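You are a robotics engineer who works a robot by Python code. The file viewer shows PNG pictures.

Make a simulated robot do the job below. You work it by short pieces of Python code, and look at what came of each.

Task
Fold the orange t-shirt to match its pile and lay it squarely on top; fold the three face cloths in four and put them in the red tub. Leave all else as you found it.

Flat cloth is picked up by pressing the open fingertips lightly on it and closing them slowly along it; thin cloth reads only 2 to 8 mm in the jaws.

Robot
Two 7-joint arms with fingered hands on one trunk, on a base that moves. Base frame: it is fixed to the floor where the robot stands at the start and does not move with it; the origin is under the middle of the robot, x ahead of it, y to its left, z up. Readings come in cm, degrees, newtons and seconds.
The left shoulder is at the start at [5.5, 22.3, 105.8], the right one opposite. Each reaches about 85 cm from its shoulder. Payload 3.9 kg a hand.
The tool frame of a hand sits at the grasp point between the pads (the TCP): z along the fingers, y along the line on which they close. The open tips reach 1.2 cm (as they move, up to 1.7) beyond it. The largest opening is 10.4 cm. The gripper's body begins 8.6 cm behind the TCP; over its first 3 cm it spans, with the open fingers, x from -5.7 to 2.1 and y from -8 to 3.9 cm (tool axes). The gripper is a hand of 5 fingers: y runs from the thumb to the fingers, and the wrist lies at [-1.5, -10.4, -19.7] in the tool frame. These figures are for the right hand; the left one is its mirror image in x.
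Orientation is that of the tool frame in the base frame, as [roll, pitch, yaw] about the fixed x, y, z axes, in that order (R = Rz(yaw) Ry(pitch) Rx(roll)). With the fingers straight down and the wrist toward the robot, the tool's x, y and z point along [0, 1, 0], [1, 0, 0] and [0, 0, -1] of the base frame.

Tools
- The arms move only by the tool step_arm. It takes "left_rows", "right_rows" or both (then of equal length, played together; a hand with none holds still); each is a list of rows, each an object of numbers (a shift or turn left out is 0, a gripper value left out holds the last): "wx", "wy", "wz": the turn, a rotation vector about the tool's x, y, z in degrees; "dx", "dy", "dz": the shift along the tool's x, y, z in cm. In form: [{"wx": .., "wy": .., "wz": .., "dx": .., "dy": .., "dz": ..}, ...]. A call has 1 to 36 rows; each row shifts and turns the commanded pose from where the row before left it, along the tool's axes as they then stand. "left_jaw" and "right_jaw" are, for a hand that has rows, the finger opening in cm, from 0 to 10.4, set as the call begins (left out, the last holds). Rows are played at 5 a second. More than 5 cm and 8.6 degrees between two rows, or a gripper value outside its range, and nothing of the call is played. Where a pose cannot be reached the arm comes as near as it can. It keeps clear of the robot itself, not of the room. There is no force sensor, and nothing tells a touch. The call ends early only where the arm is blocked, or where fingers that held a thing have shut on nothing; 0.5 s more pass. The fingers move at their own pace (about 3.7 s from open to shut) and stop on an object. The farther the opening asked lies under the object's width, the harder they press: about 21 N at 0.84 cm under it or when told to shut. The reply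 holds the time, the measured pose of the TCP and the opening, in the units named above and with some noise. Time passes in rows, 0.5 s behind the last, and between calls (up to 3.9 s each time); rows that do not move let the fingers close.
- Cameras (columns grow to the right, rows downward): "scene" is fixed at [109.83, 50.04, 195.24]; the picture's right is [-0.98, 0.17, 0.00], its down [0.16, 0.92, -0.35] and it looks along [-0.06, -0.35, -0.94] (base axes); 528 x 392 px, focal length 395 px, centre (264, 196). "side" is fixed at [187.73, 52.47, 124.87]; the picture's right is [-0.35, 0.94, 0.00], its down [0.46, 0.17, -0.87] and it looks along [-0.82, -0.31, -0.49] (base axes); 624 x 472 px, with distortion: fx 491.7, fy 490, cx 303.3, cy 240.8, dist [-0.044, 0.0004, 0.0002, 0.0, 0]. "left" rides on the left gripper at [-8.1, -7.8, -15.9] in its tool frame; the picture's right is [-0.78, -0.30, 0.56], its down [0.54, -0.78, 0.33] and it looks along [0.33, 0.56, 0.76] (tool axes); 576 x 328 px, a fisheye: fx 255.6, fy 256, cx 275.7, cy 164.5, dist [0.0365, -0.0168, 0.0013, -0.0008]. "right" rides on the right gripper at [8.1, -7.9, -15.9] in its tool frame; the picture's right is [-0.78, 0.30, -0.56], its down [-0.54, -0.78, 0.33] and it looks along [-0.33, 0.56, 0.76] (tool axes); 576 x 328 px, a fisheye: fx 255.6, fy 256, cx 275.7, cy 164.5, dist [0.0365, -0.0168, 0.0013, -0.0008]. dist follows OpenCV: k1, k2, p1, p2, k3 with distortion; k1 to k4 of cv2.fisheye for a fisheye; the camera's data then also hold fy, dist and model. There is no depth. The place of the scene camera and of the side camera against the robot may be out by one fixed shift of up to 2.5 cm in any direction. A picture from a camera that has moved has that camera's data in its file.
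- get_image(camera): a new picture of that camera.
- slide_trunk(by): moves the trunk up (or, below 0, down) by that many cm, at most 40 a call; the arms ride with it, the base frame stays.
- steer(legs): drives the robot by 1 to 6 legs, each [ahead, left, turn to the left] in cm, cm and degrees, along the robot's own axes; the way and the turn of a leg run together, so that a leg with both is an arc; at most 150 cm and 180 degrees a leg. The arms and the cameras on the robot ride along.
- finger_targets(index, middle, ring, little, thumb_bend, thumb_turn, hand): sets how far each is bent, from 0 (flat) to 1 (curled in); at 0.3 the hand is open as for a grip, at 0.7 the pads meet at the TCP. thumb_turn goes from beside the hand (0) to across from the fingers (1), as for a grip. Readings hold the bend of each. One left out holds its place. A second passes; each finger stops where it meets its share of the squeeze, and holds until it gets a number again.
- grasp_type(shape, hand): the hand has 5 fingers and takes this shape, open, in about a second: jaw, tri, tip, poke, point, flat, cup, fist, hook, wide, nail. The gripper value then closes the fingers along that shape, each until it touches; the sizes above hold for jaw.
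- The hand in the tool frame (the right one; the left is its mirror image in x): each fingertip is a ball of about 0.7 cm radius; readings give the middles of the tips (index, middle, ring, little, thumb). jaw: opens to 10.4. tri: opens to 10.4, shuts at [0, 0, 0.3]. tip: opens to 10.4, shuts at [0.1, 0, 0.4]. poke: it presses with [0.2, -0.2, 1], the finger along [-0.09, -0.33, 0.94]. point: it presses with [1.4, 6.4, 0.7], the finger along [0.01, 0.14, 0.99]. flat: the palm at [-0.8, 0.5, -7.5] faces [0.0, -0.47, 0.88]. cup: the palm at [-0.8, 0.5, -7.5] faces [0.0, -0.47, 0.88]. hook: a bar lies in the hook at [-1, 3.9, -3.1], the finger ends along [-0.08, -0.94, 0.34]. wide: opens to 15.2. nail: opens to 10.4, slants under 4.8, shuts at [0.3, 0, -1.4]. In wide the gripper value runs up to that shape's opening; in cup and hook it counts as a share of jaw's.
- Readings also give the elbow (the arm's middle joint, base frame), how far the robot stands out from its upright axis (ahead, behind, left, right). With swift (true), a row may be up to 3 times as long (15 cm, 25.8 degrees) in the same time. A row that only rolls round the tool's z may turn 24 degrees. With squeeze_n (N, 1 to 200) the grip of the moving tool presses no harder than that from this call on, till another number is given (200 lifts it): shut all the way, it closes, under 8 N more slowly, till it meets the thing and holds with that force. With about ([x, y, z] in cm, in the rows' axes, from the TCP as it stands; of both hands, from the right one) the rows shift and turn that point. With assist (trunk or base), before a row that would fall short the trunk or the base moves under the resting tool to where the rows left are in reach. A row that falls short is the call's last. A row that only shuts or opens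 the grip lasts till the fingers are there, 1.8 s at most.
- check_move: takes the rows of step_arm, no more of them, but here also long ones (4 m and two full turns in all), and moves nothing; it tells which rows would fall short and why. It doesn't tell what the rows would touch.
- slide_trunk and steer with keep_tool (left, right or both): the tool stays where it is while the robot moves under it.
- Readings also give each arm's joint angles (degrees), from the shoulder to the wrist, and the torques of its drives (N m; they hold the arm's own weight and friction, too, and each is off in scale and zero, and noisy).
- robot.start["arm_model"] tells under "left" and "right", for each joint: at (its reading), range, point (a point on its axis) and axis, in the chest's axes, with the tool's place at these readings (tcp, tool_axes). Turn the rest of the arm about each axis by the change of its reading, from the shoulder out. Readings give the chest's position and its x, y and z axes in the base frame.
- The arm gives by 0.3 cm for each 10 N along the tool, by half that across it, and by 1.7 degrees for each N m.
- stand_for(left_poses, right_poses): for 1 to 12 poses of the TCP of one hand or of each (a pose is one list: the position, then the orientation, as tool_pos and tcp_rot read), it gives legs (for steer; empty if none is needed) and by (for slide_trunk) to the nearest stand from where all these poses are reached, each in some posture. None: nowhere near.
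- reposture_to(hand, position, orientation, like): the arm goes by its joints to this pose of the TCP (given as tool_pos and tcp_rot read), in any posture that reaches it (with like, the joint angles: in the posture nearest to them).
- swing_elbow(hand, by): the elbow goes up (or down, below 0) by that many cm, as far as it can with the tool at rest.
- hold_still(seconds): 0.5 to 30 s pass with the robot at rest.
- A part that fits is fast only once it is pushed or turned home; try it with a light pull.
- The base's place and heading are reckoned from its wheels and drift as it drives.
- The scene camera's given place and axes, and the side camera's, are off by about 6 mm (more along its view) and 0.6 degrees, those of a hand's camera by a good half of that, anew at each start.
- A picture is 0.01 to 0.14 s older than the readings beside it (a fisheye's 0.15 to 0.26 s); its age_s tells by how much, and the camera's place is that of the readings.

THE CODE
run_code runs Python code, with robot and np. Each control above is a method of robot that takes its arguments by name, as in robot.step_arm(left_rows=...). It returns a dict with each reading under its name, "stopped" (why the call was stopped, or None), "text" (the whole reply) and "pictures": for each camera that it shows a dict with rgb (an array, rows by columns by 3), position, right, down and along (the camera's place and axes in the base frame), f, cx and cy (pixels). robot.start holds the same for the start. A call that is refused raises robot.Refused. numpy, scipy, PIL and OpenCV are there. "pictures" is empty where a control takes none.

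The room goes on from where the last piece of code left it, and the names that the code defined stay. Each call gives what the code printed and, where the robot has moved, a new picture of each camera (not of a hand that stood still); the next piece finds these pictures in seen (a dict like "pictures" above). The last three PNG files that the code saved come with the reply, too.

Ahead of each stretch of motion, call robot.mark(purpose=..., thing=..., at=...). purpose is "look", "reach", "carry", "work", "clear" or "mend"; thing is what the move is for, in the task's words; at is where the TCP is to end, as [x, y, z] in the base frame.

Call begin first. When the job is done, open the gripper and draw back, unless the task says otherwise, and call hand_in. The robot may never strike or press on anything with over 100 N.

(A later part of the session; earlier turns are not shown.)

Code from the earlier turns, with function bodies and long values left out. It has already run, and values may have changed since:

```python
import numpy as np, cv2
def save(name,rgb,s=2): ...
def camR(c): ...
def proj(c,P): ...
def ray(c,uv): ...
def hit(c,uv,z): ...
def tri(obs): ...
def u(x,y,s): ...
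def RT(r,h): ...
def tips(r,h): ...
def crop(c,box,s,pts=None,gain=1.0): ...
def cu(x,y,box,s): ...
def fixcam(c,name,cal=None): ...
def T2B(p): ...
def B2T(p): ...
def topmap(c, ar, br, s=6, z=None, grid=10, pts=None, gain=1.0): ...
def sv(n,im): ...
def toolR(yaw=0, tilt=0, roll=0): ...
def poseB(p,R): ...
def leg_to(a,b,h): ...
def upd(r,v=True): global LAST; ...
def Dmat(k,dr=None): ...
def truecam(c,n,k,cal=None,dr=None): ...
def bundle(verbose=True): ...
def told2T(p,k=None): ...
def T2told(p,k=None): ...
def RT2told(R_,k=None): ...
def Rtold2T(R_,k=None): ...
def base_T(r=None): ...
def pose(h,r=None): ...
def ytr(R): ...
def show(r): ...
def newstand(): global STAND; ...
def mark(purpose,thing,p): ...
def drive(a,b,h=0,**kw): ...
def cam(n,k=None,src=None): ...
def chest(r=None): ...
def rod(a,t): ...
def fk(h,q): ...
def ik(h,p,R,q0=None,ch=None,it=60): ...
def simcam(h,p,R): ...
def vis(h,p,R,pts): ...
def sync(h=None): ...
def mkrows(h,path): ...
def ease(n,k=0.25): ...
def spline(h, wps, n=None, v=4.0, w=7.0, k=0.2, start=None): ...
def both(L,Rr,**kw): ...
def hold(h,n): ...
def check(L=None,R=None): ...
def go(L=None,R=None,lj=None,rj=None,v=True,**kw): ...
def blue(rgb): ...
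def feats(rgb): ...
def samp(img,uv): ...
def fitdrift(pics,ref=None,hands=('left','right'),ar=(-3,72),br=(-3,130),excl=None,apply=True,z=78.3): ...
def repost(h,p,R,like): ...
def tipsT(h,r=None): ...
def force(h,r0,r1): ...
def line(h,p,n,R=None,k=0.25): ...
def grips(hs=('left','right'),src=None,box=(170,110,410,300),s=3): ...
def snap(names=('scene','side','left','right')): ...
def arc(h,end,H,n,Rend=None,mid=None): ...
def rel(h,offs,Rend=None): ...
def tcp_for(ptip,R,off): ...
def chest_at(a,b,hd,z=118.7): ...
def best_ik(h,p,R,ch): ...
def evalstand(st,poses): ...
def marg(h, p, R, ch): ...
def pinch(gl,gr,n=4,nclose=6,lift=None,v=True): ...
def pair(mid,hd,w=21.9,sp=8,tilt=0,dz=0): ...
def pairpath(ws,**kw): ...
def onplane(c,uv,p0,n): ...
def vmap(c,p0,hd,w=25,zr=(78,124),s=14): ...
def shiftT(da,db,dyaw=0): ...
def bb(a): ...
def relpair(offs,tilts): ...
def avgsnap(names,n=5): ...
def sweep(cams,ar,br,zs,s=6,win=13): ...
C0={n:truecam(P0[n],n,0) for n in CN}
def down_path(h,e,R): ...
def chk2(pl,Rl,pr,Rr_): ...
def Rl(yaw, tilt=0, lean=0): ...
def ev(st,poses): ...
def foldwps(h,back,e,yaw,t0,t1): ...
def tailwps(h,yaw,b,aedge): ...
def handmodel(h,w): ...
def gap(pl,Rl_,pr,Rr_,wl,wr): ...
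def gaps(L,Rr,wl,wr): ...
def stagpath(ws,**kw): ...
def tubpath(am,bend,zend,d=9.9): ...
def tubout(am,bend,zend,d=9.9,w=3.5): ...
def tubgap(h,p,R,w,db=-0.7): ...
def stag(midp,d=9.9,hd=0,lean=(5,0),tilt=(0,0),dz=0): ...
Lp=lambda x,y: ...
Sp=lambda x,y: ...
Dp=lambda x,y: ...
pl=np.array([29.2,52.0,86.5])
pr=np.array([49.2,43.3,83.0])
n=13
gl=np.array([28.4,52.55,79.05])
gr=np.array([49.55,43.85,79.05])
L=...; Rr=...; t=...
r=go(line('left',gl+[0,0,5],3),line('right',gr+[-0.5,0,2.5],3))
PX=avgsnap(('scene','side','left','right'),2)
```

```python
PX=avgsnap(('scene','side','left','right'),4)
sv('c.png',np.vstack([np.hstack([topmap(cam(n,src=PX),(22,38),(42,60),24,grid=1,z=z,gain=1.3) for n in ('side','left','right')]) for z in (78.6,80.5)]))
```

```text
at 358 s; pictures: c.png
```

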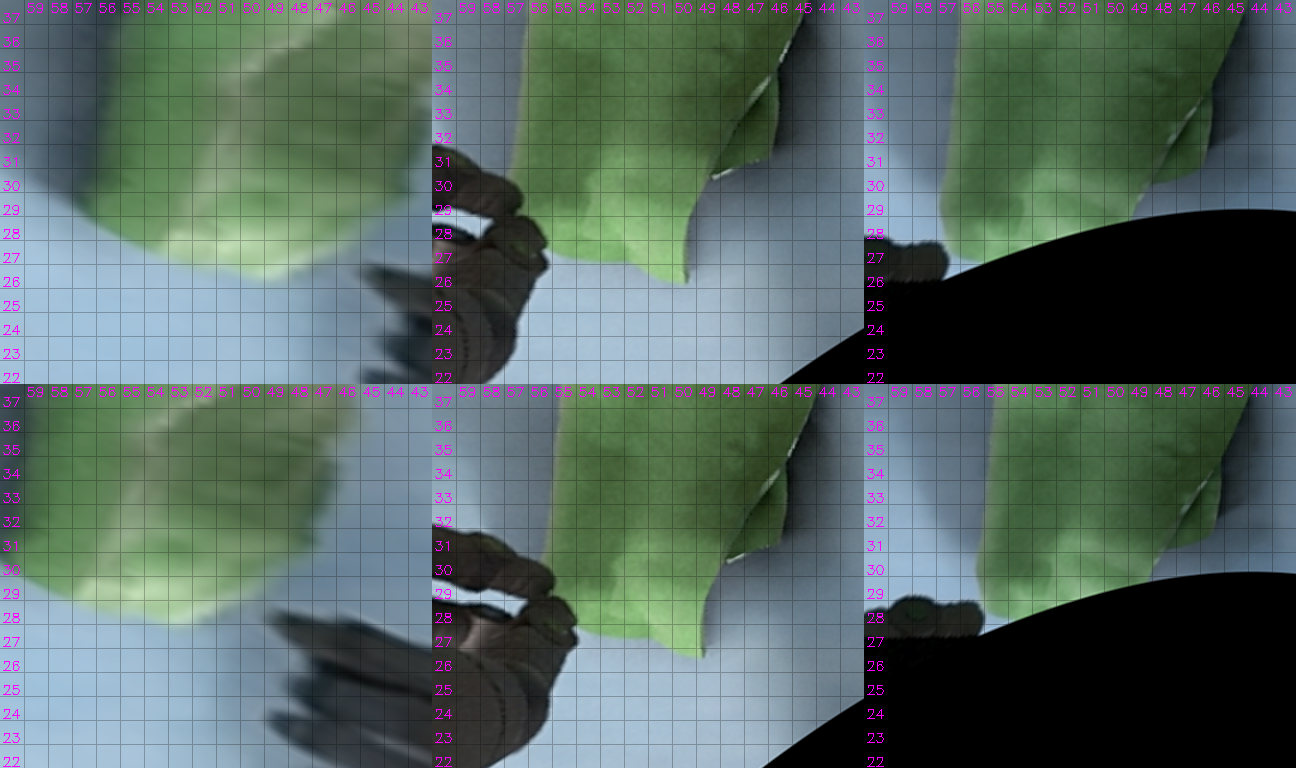

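```python
gl=np.array([29.25,51.95,79.22]); RL=toolR(45,3)
mark('mend','green face cloth',gl)
r=go(line('left',gl+[0,0,4.2],4,RL),None,3.3,v=False)
r=go(line('left',gl,3),None)
print(tipsT('left').round(2),r['left_grip_width'])
PX=snap(('left',)); a=grips(('left',),src=PX)
r=go(hold('left',3),None,0); print(r['left_fingertips'])
PX=snap(('left',)); sv('a.png',np.hstack([a,grips(('left',),src=PX)]))
```

```text
t 360.5 stopped None base [-14.9  35.6  -0. ] chest z 111.73
  left [29.34 51.74 79.52] [44.7  3.3 -0.4] w 3.17 q [93.8, 31.1, -113.7, 118.0, 48.7, -98.6, 137.7] elb [ 18.  73. 110.]
  right [49.01 43.76 81.58] [56.9 -0.1  0.1] w 0.0 q [85.6, -1.3, -91.5, 40.3, 97.2, -46.5, -20.6] elb [ 21.  16. 106.]
  off left [ 0.09 -0.21  0.3 ]
[[31.37 52.95 79.29]
 [30.2  54.13 79.18]
 [29.13 55.37 79.59]
 [28.21 56.49 80.96]
 [27.59 50.11 79.03]] 3.17
t 363.7 stopped None base [-14.9  35.6  -0. ] chest z 111.72
  left [29.47 51.7  79.61] [44.7  3.3 -0.6] w 0.0 q [93.9, 31.1, -113.6, 118.0, 48.6, -98.6, 137.7] elb [ 18.  73. 110.]
  right [49.03 43.79 81.55] [57.  -0.1  0.1] w 0.0 q [85.6, -1.3, -91.5, 40.3, 97.2, -46.5, -20.6] elb [ 21.  16. 106.]
  off left [ 0.22 -0.25  0.39]
[[-1.25, 0.33, 0.38], [0.99, 0.66, 0.26], [2.75, -0.05, -0.01], [4.29, 0.16, -1.24], [0.03, -0.72, 0.32]]
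at 364 s; pictures: scene, left, side, a.png
```

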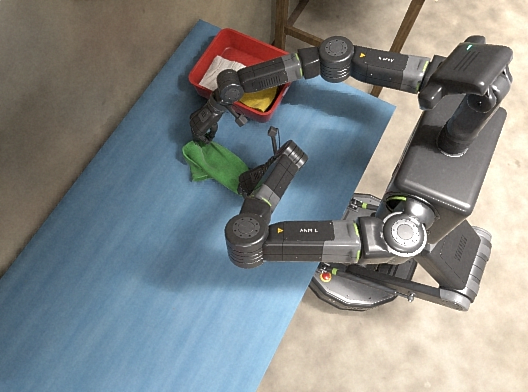

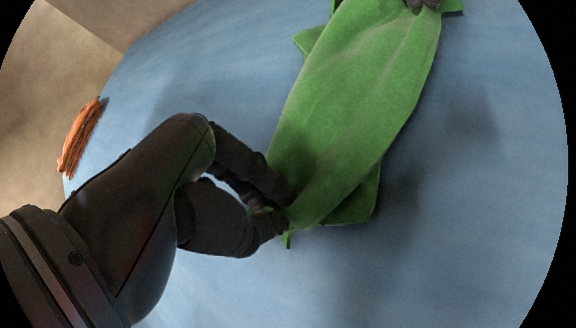

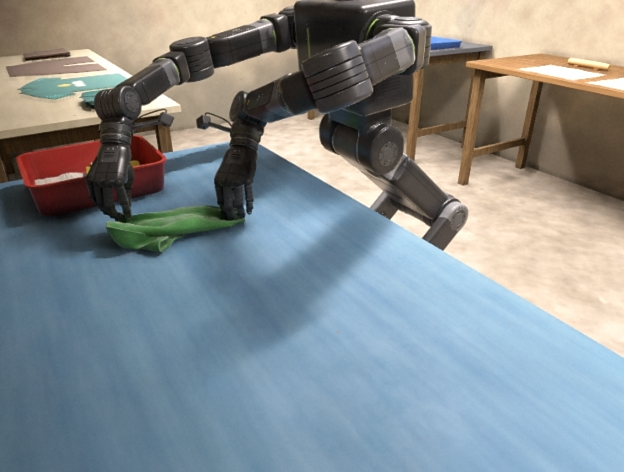

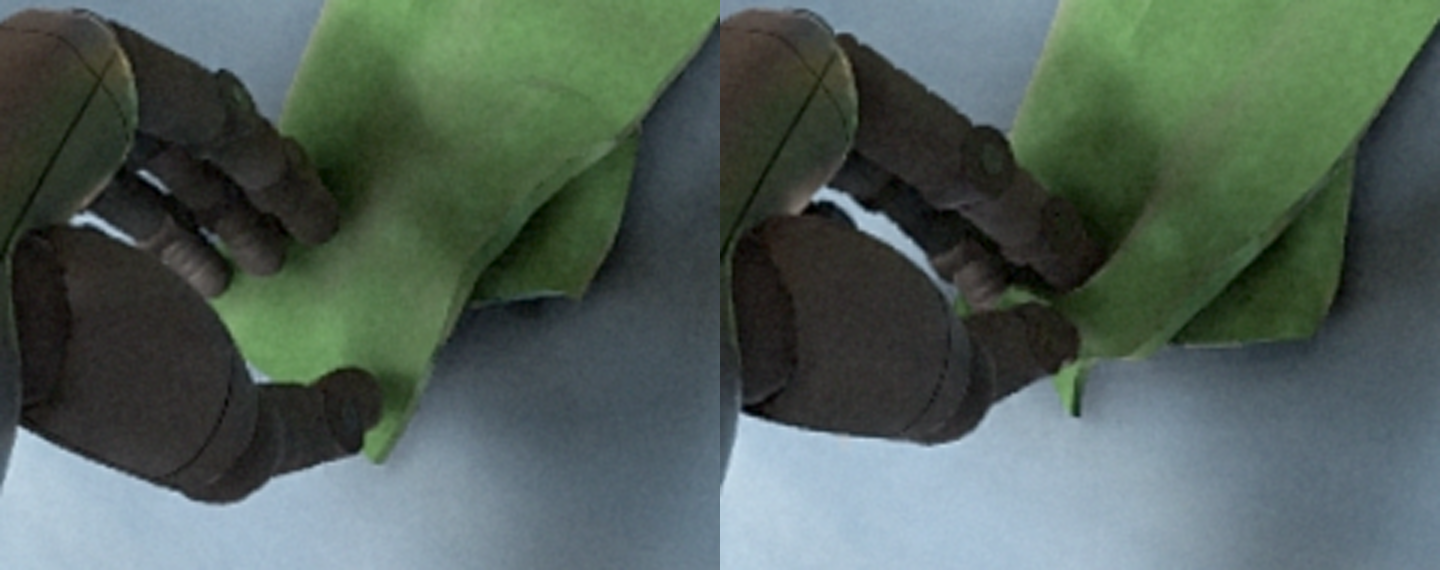

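```python
def pr2(mid,hd,w,yl,yr,tilt=0):
    a,b=pair(mid,hd,w); return (a[0],toolR(yl,tilt)),(b[0],toolR(yr,tilt))
ws=[pr2((39.2,47.8,85),67,22.0,45,57,2),pr2((39.2,48.8,94),52,22.8,35,47,3),pr2((40.5,50.8,103),24,23.0,14,24,6),pr2((43,52,106.5),0,23.0,-5,5,9)]
L,Rr=both([w[0] for w in ws],[w[1] for w in ws],v=3.5,w=6.5)
t=check(L,Rr); print(len(L),t[:300],gaps(L,Rr,.3,.3))
mark('work','green face cloth',L[-1][0])
if t.startswith('every'): r=go(L,Rr)
PX=avgsnap(('scene','side','left','right'),2)
sv('b.png',crop(cam('side',src=PX),(100,20,340,280),4,gain=1.4))
```

```text
13 every row is in reach
left fingertips at the last pose, as now bent (base frame): [[121.4, 5.0, 106.0], [122.5, 6.1, 106.1], [122.9, 7.8, 106.4], [124.1, 8.9, 107.6], [120.9, 6.4, 106.0]]
right fingertips at the last pose, as now bent (base frame): [[107.9, -11.9, 106.1], [106.8, -13.6, 106.1], [105 [4.4, 4.1, 3.8, 3.7, 3.5, 3.3, 3.2, 3.0, 2.9, 2.9, 2.9, 3.1, 3.2]
t 367.0 stopped None base [-14.9  35.6  -0. ] chest z 111.78
  left [ 43.04  62.97 106.32] [-5.2  9.1 -0.3] w 0.0 q [117.8, 58.1, -96.8, 100.2, 74.8, -63.7, 42.0] elb [  6.  84. 119.]
  right [ 42.94  40.73 106.57] [5.1 9.  0.6] w 0.0 q [122.2, 9.0, -102.4, 84.1, 73.0, -69.3, 76.3] elb [ 18.  10. 126.]
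  off left [ 0.04 -0.53 -0.18]
at 369 s; pictures: scene, right, left, side, b.png
```

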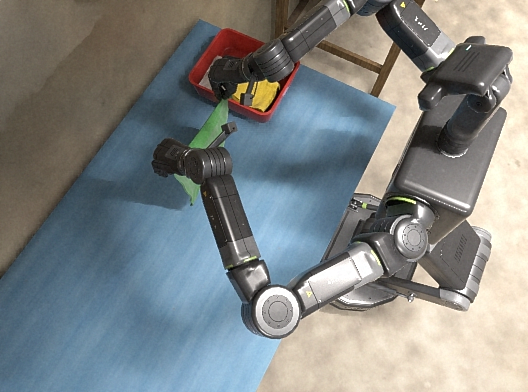

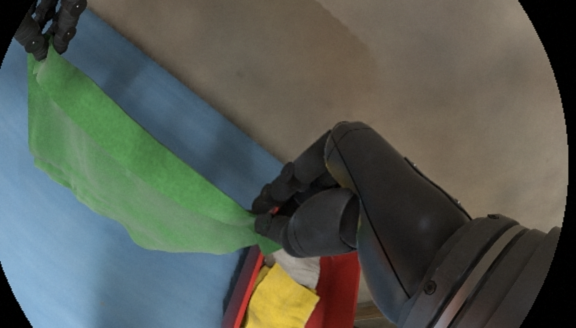

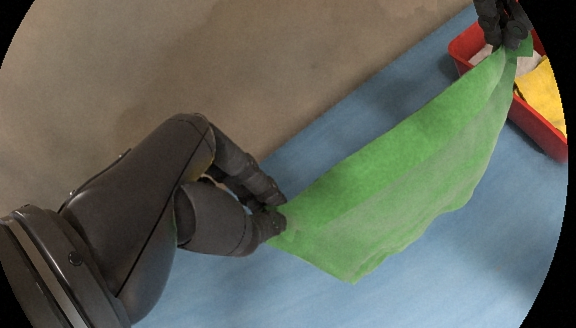

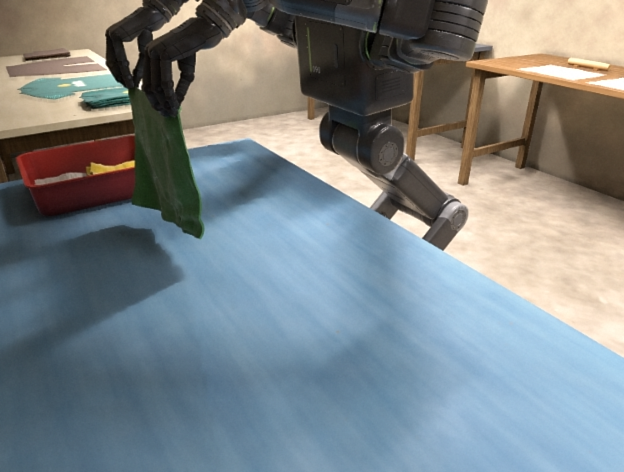

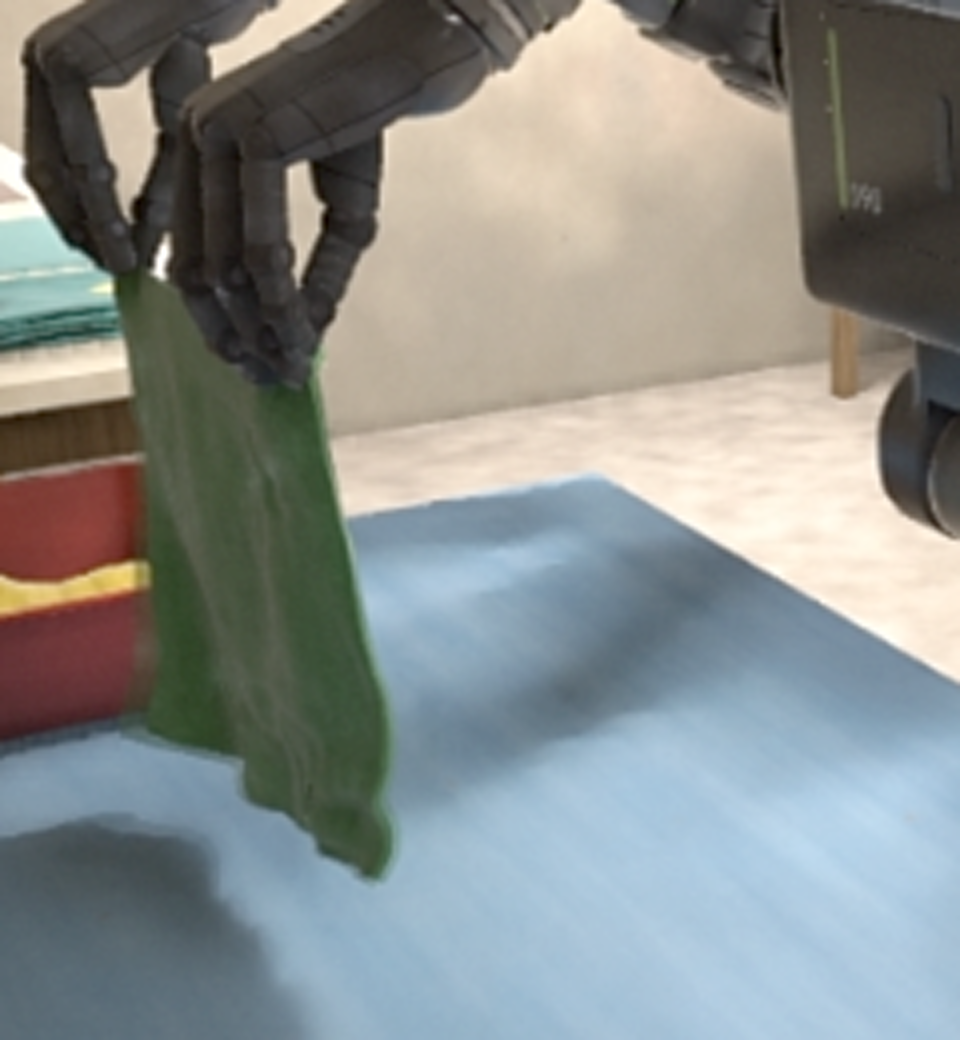

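```python
mark('work','green face cloth',[22.5,63,88.2])
W=22.1
L,Rr=pairpath([((42.2,52,102.8),0,W,6,7),((38.2,52,100.2),0,W,6,4),((31,52,95.0),0,W,6,-2),((22.5,52,88.2),0,W,6,-9)],v=2.7)
t=check(L,Rr); print(len(L),t[:100],min(gaps(L,Rr,.3,.3)))
if t.startswith('every'): r=go(L,Rr)
PX=avgsnap(('scene','side','left','right'),2)
sv('b.png',crop(cam('side',src=PX),(130,100,380,280),4,gain=1.3))
ims=[topmap(cam(n,src=PX),(16,48),(33,71),13,grid=2,z=78.5,gain=1.3) for n in ('side','left','right')]
sv('c.png',np.hstack(ims))
```

```text
13 every row is in reach
left fingertips at the last pose, as now bent (base frame): [[105.0, 17.3, 87. 1.6
t 372.3 stopped None base [-14.9  35.6  -0. ] chest z 111.81
  left [22.52 62.71 88.13] [-6.4 -8.7 -0.3] w 0.0 q [105.1, 78.1, -105.8, 135.6, 63.5, -67.3, 57.1] elb [ -3.  89. 112.]
  right [22.45 40.96 88.26] [ 5.9 -9.   0.1] w 0.0 q [111.6, 7.3, -108.4, 115.6, 69.6, -74.8, 107.3] elb [ 20.  11. 120.]
  off left [ 0.02 -0.34 -0.07]
at 372 s; pictures: scene, right, left, side, b.png, c.png
```

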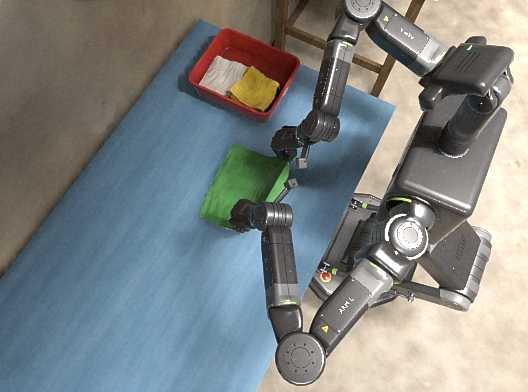

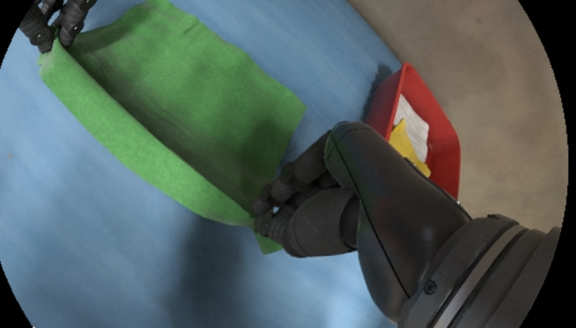

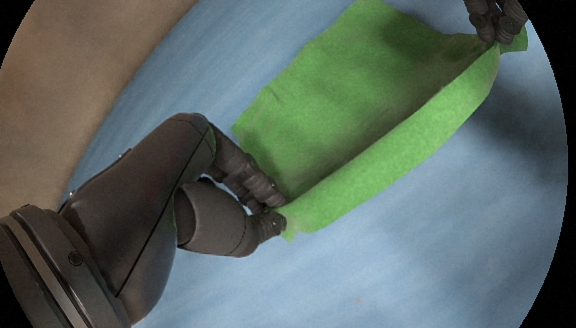

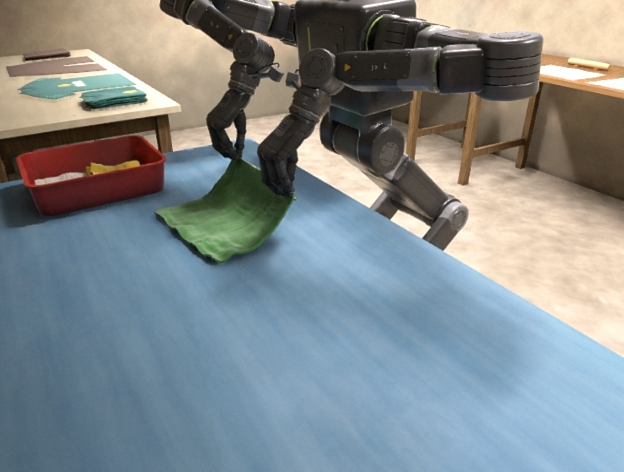

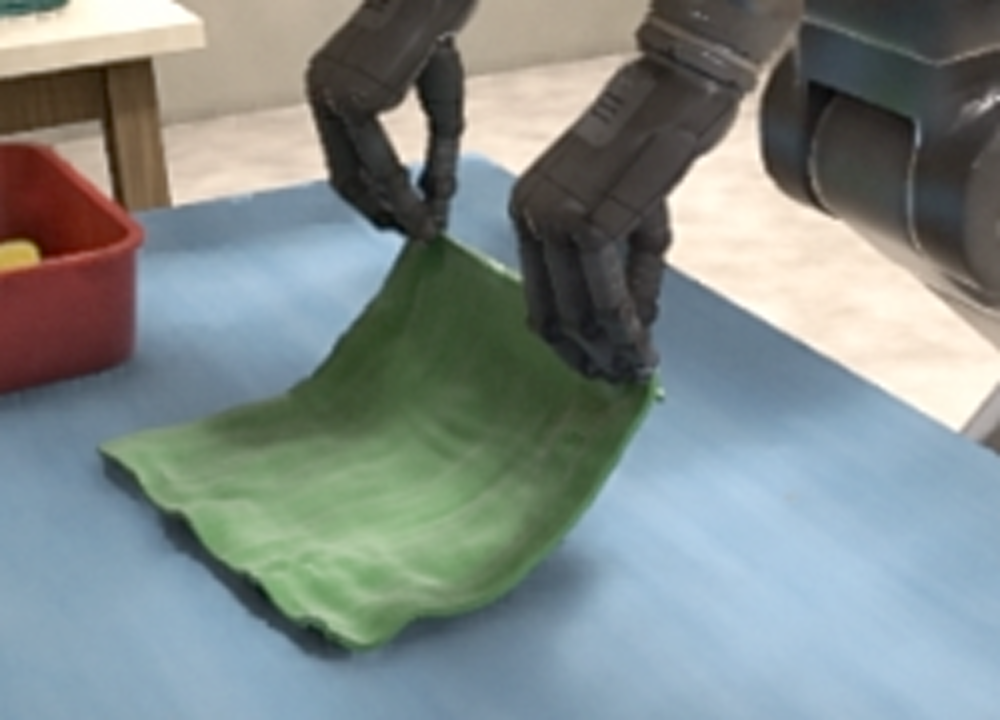

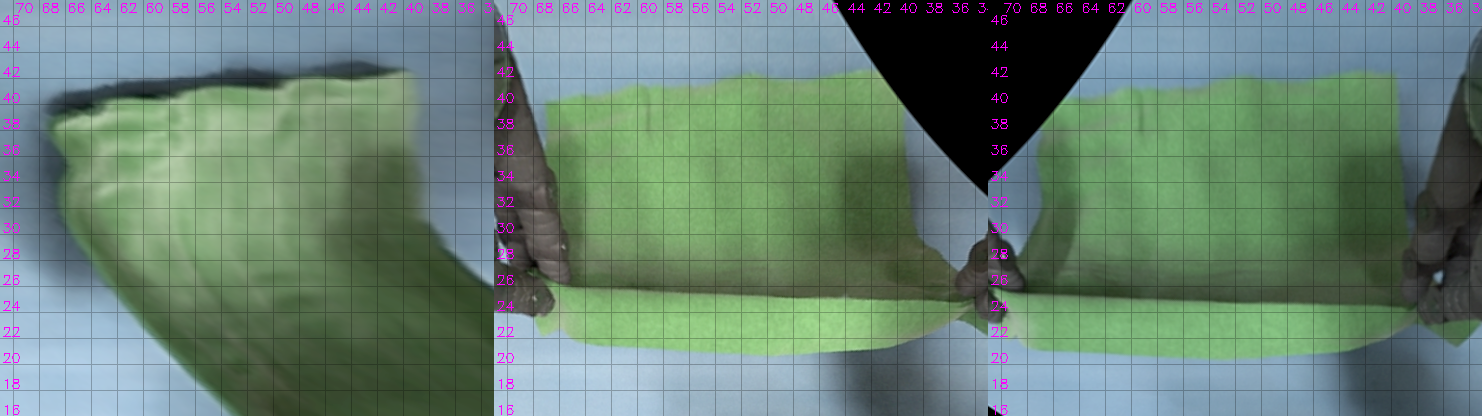

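```python
mark('work','green face cloth',[35.2,64,81])
L,Rr=pairpath([((27.3,52.3,88.3),2.5,W,7,-12),((32,52.7,86.9),4.5,W,7,-16),((35.3,53.0,84.0),5.4,W,7,-20),((36.2,53.2,81.1),5.4,W,7,-23)],v=2.4)
t=check(L,Rr); print(len(L),t[:100],min(gaps(L,Rr,.3,.3)))
if t.startswith('every'):
    r=go(L,Rr)
    PX=snap(('left','right','side'))
    sv('a.png',np.hstack([topmap(cam(n,src=PX),(22,46),(33,71),13,grid=2,z=79,gain=1.3) for n in ('left','right')]))
    mark('clear','green face cloth',[36,64,85.6])
    offs=[(0,0,0),(0,0,0.1),(0.1,0,0.6),(0.3,0,1.8),(0.5,0,3.4),(0.6,0,4.5)]
    r=go(rel('left',offs,toolR(-5,-12)),rel('right',offs,toolR(15,-12)),4.5,4.5)
    PX=avgsnap(('scene','side','left','right'),2)
    sv('b.png',crop(cam('side',src=PX),(110,140,330,300),4,gain=1.3))
    ims=[topmap(cam(n,src=PX),(22,46),(33,71),13,grid=2,z=79,gain=1.3) for n in ('side','left','right')]
    sv('c.png',np.hstack(ims))
```

```text
10 every row is in reach
left fingertips at the last pose, as now bent (base frame): [[115.6, 10.5, 80. 0.7
t 374.8 stopped None base [-14.9  35.6  -0. ] chest z 111.82
  left [35.16 63.8  80.99] [ -1.9 -22.9  -0.3] w 0.0 q [98.5, 53.5, -109.3, 94.7, 80.7, -62.4, 42.9] elb [ 10.  83. 112.]
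  right [37.09 42.24 81.11] [ 12.2 -23.3   0.1] w 0.0 q [96.8, 0.2, -108.7, 67.0, 87.1, -65.5, 57.2] elb [ 21.  15. 112.]
  off left [-0.   -0.4  -0.11]
t 377.4 stopped None base [-14.9  35.6  -0. ] chest z 111.81
  left [35.8  63.99 85.46] [ -5.2 -11.9  -0.2] w 4.53 q [101.9, 60.1, -106.7, 104.1, 72.8, -59.7, 45.0] elb [  7.  85. 113.]
  right [37.86 42.12 85.63] [ 15.1 -12.   -0.1] w 4.51 q [102.9, 5.1, -108.7, 80.0, 77.3, -61.7, 66.0] elb [ 21.  12. 115.]
at 377 s; pictures: scene, right, left, side, a.png, b.png, c.png
```

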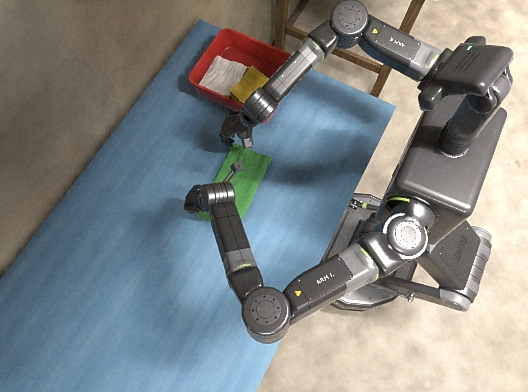

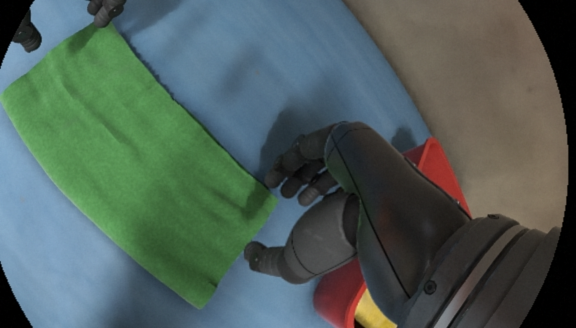

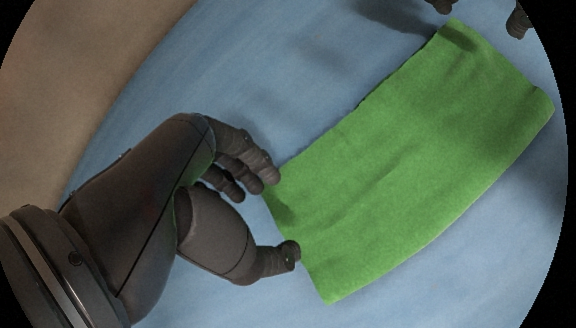

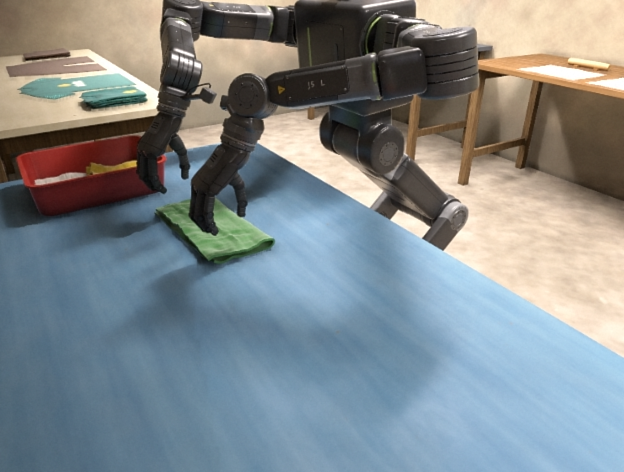

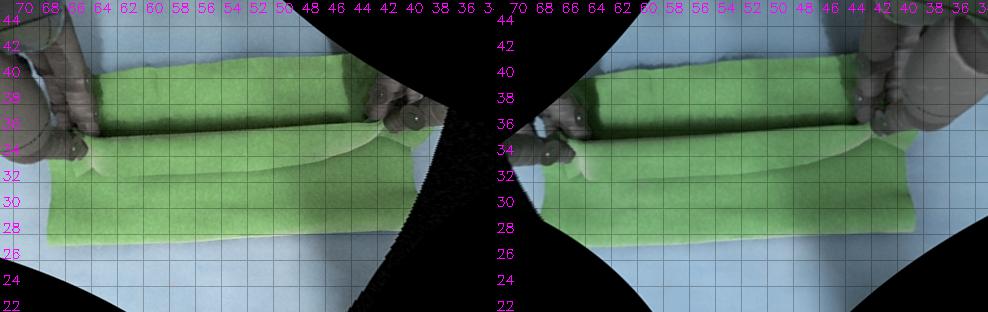

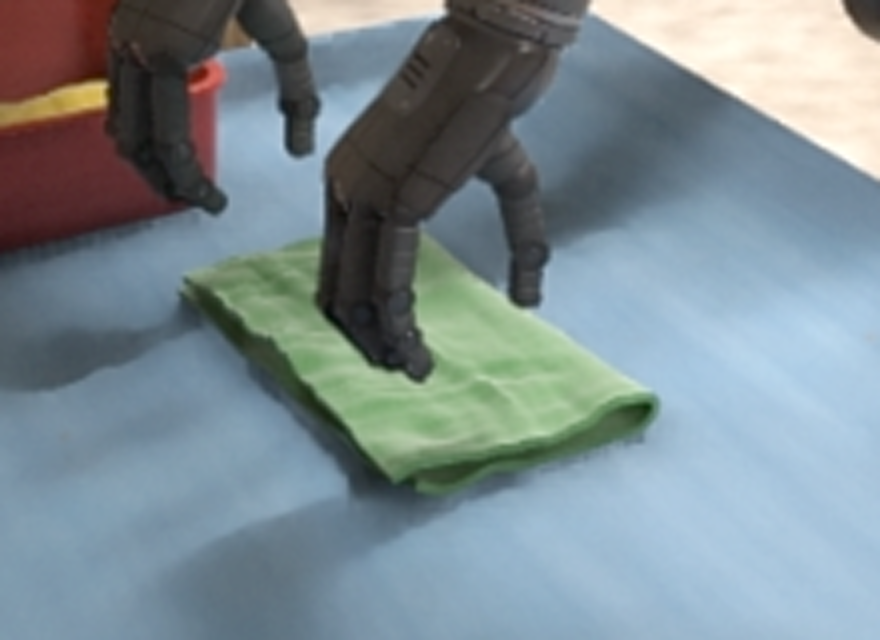

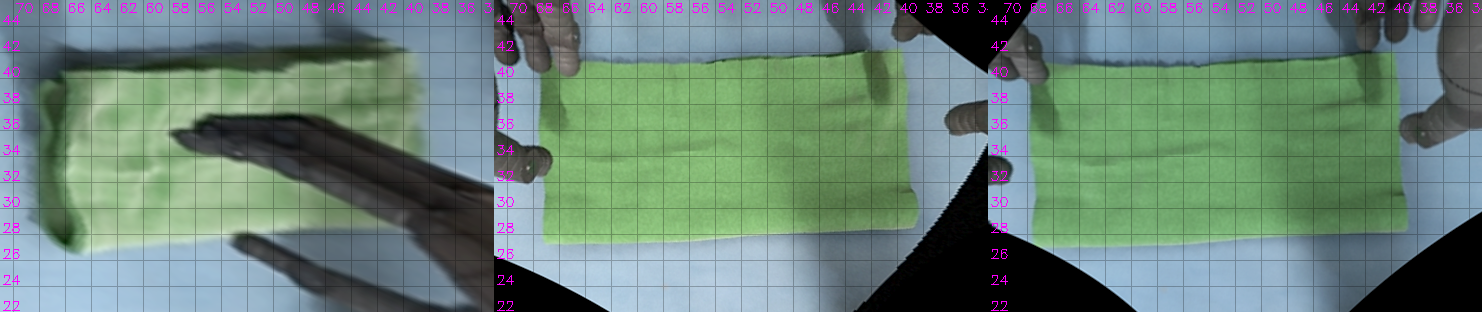

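```python
gl=np.array([29.2,53.25,79.15]); gr=np.array([39.3,53.45,79.15]); RL=Rl(-88,0,5); RR=Rl(92,0,0)
L,Rr=both([(np.array([30.6,62.5,86.]),Rl(-48,-4,2)),(np.array([28.6,57.3,84.6]),Rl(-81,0,5)),(gl+[0,0,3.2],RL)],[(np.array([39.6,44.5,86.]),Rl(55,-4)),(np.array([40.0,49.8,84.6]),Rl(86,0)),(gr+[0,0,3.2],RR)],w=8.0,k=0.15)
t=check(L+[(gl,RL)],Rr+[(gr,RR)]); print(len(L),t[:200]); G=gaps(L,Rr,6,6); print(G,[round(tubgap('right',p,R,6,-1.4),1) for p,R in Rr])
PT=avgsnap(('scene','side'),5)
sv('b.png',np.hstack([topmap(c,(30,70),(0,36),12,grid=2,z=85.8) for c in (C0['scene'],cam('scene',src=PT))]+[topmap(cam('scene',src=PT),(30,70),(0,36),12,grid=2,z=82)]))
if t.startswith('every') and min(G)>1.2:
    mark('reach','green face cloth',gr)
    r=go(L,Rr,6,6)
    PX=snap()
    tp=np.vstack([tipsT('left'),tipsT('right')])
    ims=[topmap(cam(n,src=PX),(24,48),(33,71),13,grid=2,z=79,pts=tp,gain=1.3) for n in ('side','left','right')]
    sv('c.png',np.hstack(ims))
```

```text
14 every row is in reach
left fingertips at the last pose, as now bent (base frame): [[101.8, 4.1, 78.6], [103.1, 3.0, 78.8], [104.4, 2.1, 79.3], [105.5, 1.1, 80.6], [105.8, 8.6, 78.7]]
right fingertips 
[3.1, 4.8, 7.0, 9.3, 11.6, 10.9, 10.2, 9.2, 7.3, 5.4, 4.1, 3.8, 3.3, 3.0] [8.2, 8.8, 9.6, 9.7, 9.8, 10.0, 10.2, 10.5, 11.1, 11.8, 12.8, 14.0, 15.4, 15.7]
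t 380.8 stopped None base [-14.9  35.6  -0. ] chest z 111.72
  left [29.22 52.98 82.26] [-88.1   0.3   5. ] w 5.77 q [92.0, 57.9, -102.7, 106.1, 110.6, -45.8, -54.2] elb [  8.  84. 110.]
  right [39.24 53.38 82.39] [92.   0.2 -0. ] w 5.8 q [84.1, -11.1, -86.8, 38.2, 107.6, -58.8, -51.9] elb [ 20.  21. 105.]
at 381 s; pictures: scene, right, left, side, b.png, c.png
```

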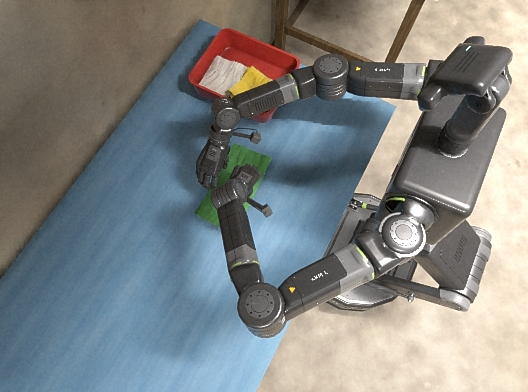

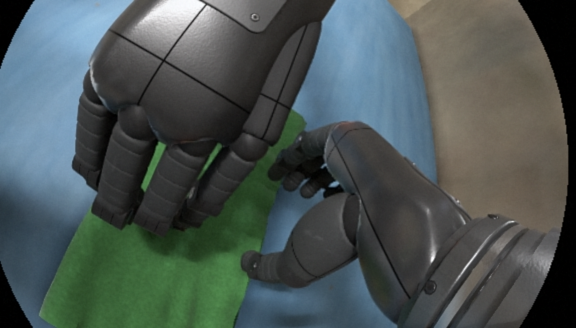

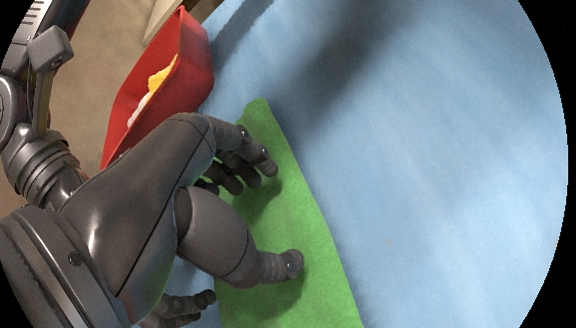

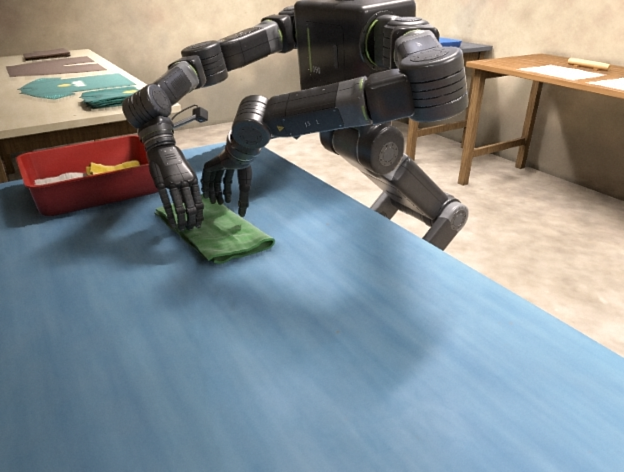

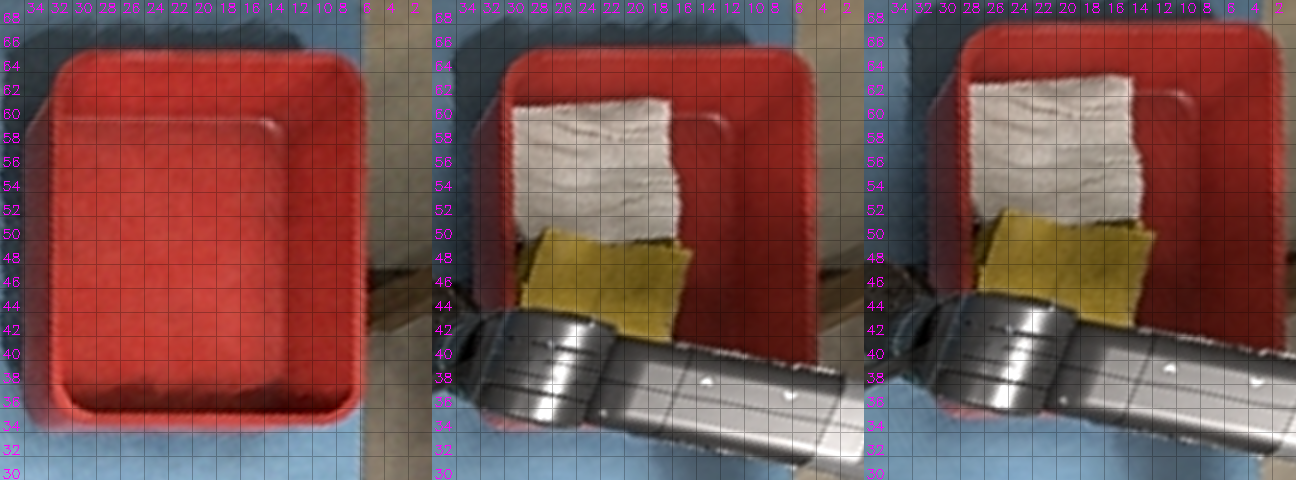

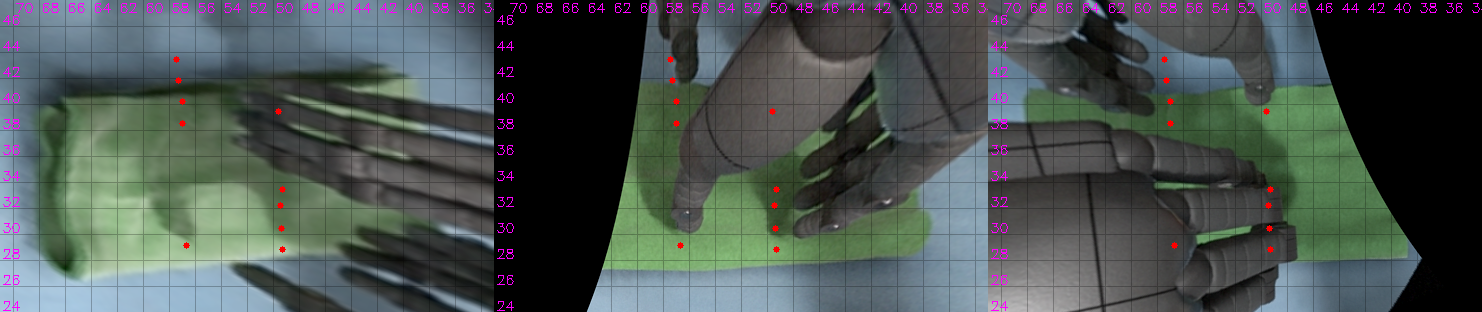

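```python
gl=np.array([29.2,53.35,79.15]); gr=np.array([39.2,53.45,79.15])
r=pinch(gl,gr,n=3,nclose=4)
mark('work','green face cloth',[44,46,94])
L,Rr=stagpath([((34.2,53.3,84),10.0,2,(6,1)),((35.2,52.3,90),10.0,2,(10,6)),((39.5,47,94.0),10.0,1,(15,12))],v=2.8)
t=check(L,Rr); print(len(L),t[:100],gaps(L,Rr,.5,1))
r=go(L,Rr)
PX=avgsnap(('scene','side','left','right'),2)
sv('b.png',crop(cam('side',src=PX),(100,100,300,260),5,gain=1.3))
sv('a.png',np.hstack([crop(cam(h,src=PX),(130,60,410,328),3,gain=1.2) for h in ('left','right')]))
d=10.0
for am,ln in ((50.3,(22,21)),(49.8,(22,21)),(49.3,(22,21)),(49.3,(25,24))):
    L,Rr=stagpath([((am-5.5,41.5,94.0),d,0,(18,16)),((am-0.6,35,93.1),d,0,ln),((am,28.5,91.4),d,0,ln),((am,23.6,89.2),d,0,ln,(0,2)),((am,19,86.7),d,0,ln,(-4,5)),((am,15.2,84.7),d,0,ln,(-8,8))],v=3.0)
    t=check(L,Rr); q=None; qs=[]
    for p,R in Rr: q,e,_=ik('right',p,R,q); qs.append(int(q[3]))
    print(am,ln,len(L),t[:150],min(gaps(L,Rr,.5,1)),qs, min(tubgap('left',p,R,.5,-1.6) for p,R in L),min(tubgap('right',p,R,1,-1.6) for p,R in Rr))
```

```text
off left [ 0.03 -0.37  0.4 ]
  off right [-0.07 -0.01  0.46]
left press [ 0.03 -0.37  0.4 ] [[28.87, 49.35, 79.16], [30.51, 49.49, 79.39], [29.17, 56.74, 79.22]]
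right press [-0.07 -0.01  0.46] [[38.49, 57.03, 79.29], [40.19, 57.04, 79.29], [39.28, 49.65, 79.31]]
  off left [ 0.02 -0.42  0.44]
  off right [-0.15  0.09  0.53]
left shut 0.0 [[-1.0, 0.33, 0.42], [1.31, 0.36, 0.49], [2.79, 0.09, 0.14], [4.27, 0.25, -1.21], [0.2, -1.48, 0.28]]
right shut 0.18 [[0.79, 0.72, 0.47], [-1.09, 0.68, 0.47], [-2.7, -0.01, 0.16], [-4.29, 0.23, -1.32], [0.08, -1.31, 0.26]]
9 every row is in reach
left fingertips at the last pose, as now bent (base frame): [[103.4, -1.9, 93. [2.9, 2.9, 2.8, 2.7, 2.6, 2.5, 2.4, 2.2, 2.1]
t 388.4 stopped None base [-14.9  35.6  -0. ] chest z 111.85
  left [34.57 46.67 93.92] [-89.3  -0.   14.7] w 0.0 q [103.7, 48.4, -97.6, 104.2, 107.7, -49.7, -43.7] elb [ 12.  81. 115.]
  right [44.46 47.03 94.01] [ 91.2  -0.  -11.5] w 0.0 q [94.8, 1.1, -84.0, 52.5, 103.9, -60.0, -48.1] elb [ 21.  14. 112.]
50.3 (22, 21) 16 every row is in reach
left fingertips at the last pose, as now bent (base frame): [[92.5, -33.4, 83.8], [94.2, -34.9, 84.4], [95.4, -35.6, 85.5], [96. 1.3 [51, 49, 47, 44, 39, 34, 34, 35, 36, 36, 36, 34, 31, 25, 18, 8] 4.124232433156371 3.865966029003773
49.8 (22, 21) 15 every row is in reach
left fingertips at the last pose, as now bent (base frame): [[92.1, -33.1, 83.8], [93.8, -34.5, 84.4], [95.0, -35.3, 85.5], [95. 1.3 [51, 50, 48, 45, 40, 37, 38, 39, 40, 40, 38, 35, 31, 25, 21] 4.23303847642463 3.9154341605812073
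49.3 (22, 21) 15 every row is in reach
left fingertips at the last pose, as now bent (base frame): [[91.7, -32.7, 83.7], [93.4, -34.2, 84.4], [94.6, -35.0, 85.5], [95. 1.3 [52, 51, 50, 48, 43, 40, 41, 42, 43, 43, 42, 39, 35, 30, 27] 4.256447212475662 3.936610370806987
49.3 (25, 24) 15 every row is in reach
left fingertips at the last pose, as now bent (base frame): [[91.8, -32.8, 83.7], [93.4, -34.2, 84.5], [94.5, -35.0, 85.7], [95. 1.1 [52, 51, 50, 49, 46, 45, 47, 47, 48, 48, 47, 44, 41, 37, 34] 4.261274329784096 3.918040216584238
at 391 s; pictures: scene, right, left, side, b.png, a.png
```

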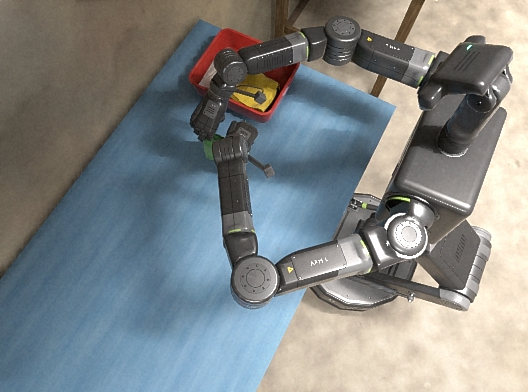

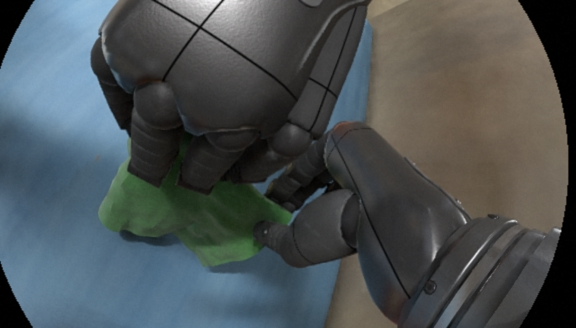

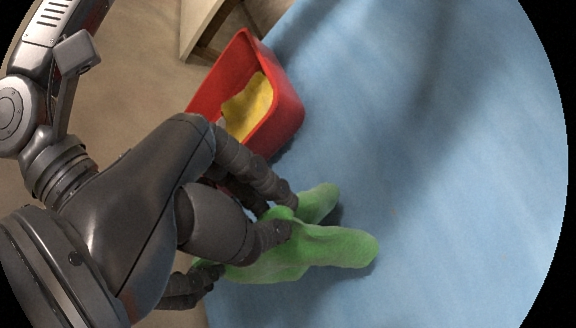

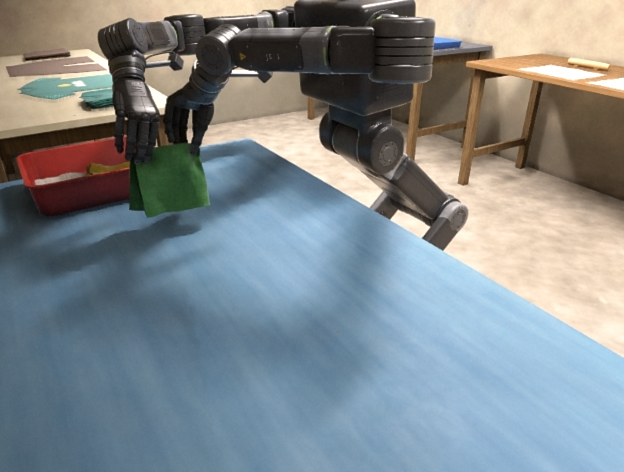

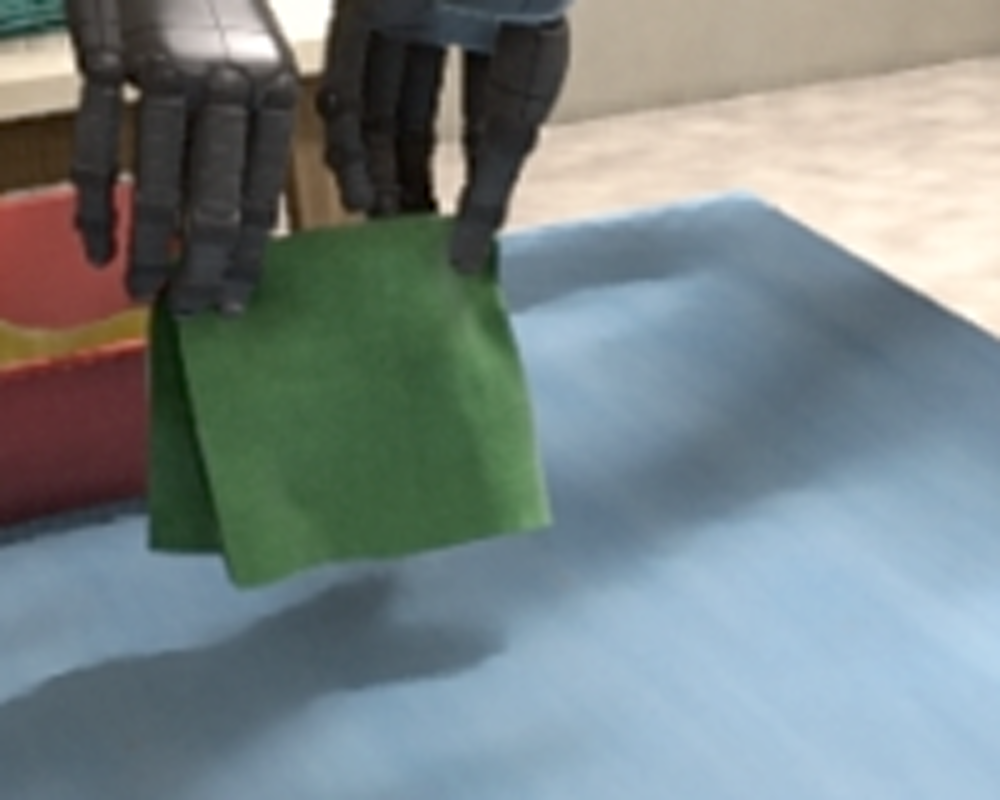

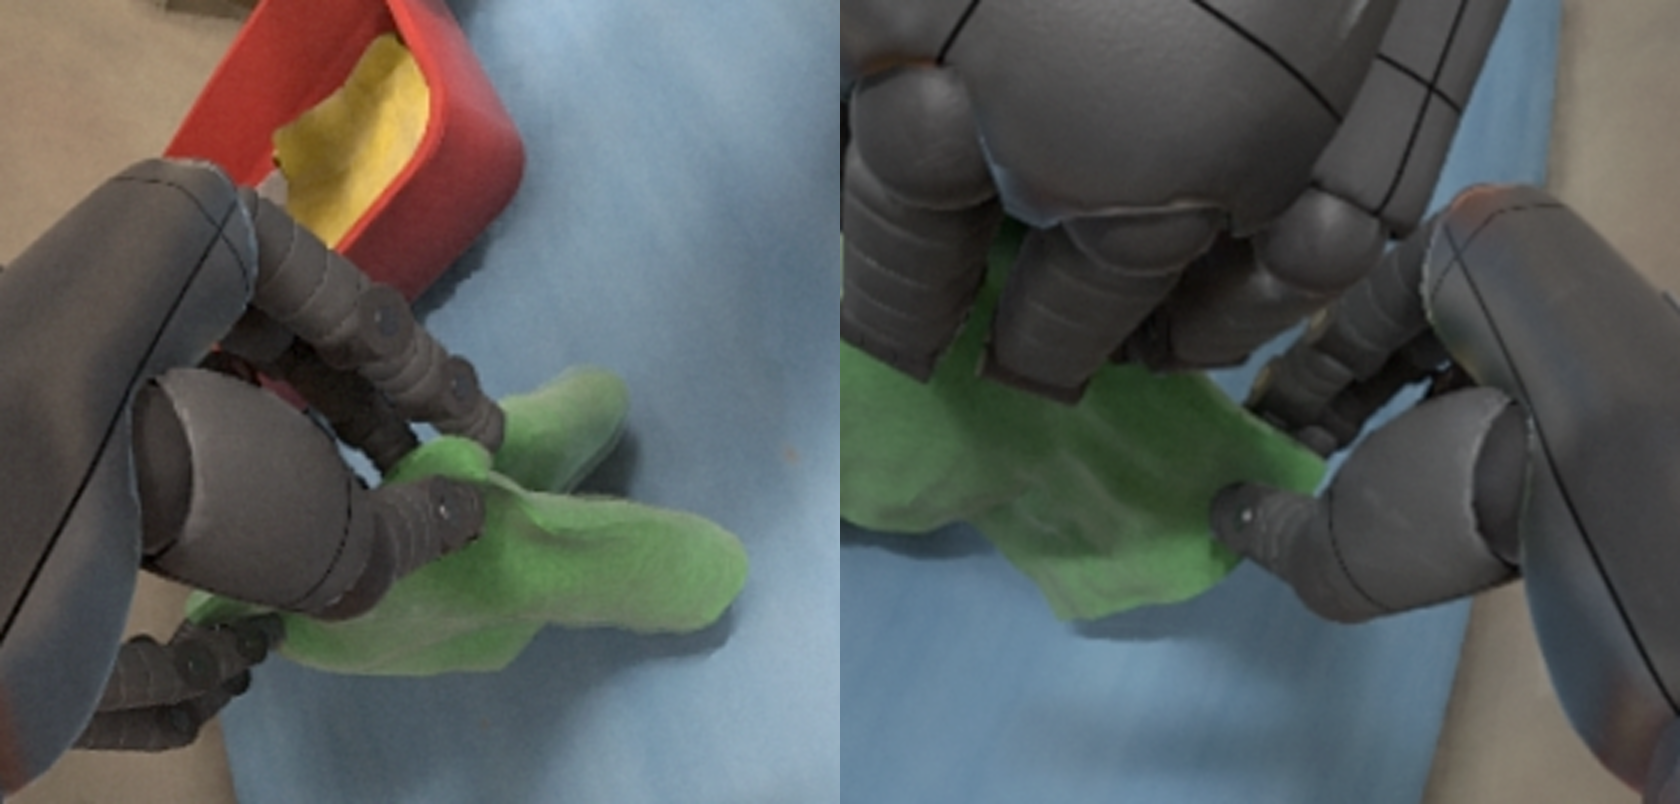

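```python
am=49.6; ln=(23,21); d=10.0
L,Rr=stagpath([((am-5.5,41.5,94.0),d,0,(18,16)),((am-0.6,35,93.1),d,0,ln),((am,28.5,91.4),d,0,ln),((am,23.6,89.2),d,0,ln,(0,2)),((am,19,86.6),d,0,ln,(-4,5)),((am,15.1,84.5),d,0,ln,(-8,8))],v=3.0)
t=check(L,Rr); print(len(L),t[:100],min(gaps(L,Rr,.5,1)))
if t.startswith('every'):
    mark('carry','green face cloth',Rr[-1][0])
    r=go(L,Rr)
    PX=snap()
    sv('b.png',np.hstack([crop(cam('scene',src=PX),(170,10,320,150),5,gain=1.2),crop(cam('side',src=PX),(10,100,185,240),5,gain=1.2)]))
    sv('a.png',np.hstack([crop(cam(h,src=PX),(100,60,440,328),2.5,gain=1.2) for h in ('left','right')]))
```

```text
15 every row is in reach
left fingertips at the last pose, as now bent (base frame): [[91.9, -33.0, 83. 1.5
t 394.3 stopped None base [-14.9  35.6  -0. ] chest z 111.77
  left [44.62 14.69 84.35] [-87.   -7.2  23. ] w 0.0 q [89.1, -15.8, -95.0, 40.7, 87.2, -46.8, -38.4] elb [ 20.  47. 108.]
  right [54.65 14.87 84.42] [ 92.8   7.6 -21. ] w 0.0 q [82.1, 21.3, -68.9, 25.1, 117.8, -70.8, -106.9] elb [ 19.   3. 105.]
  off left [ 0.02 -0.41 -0.15]
at 394 s; pictures: scene, right, left, side, b.png, a.png
```

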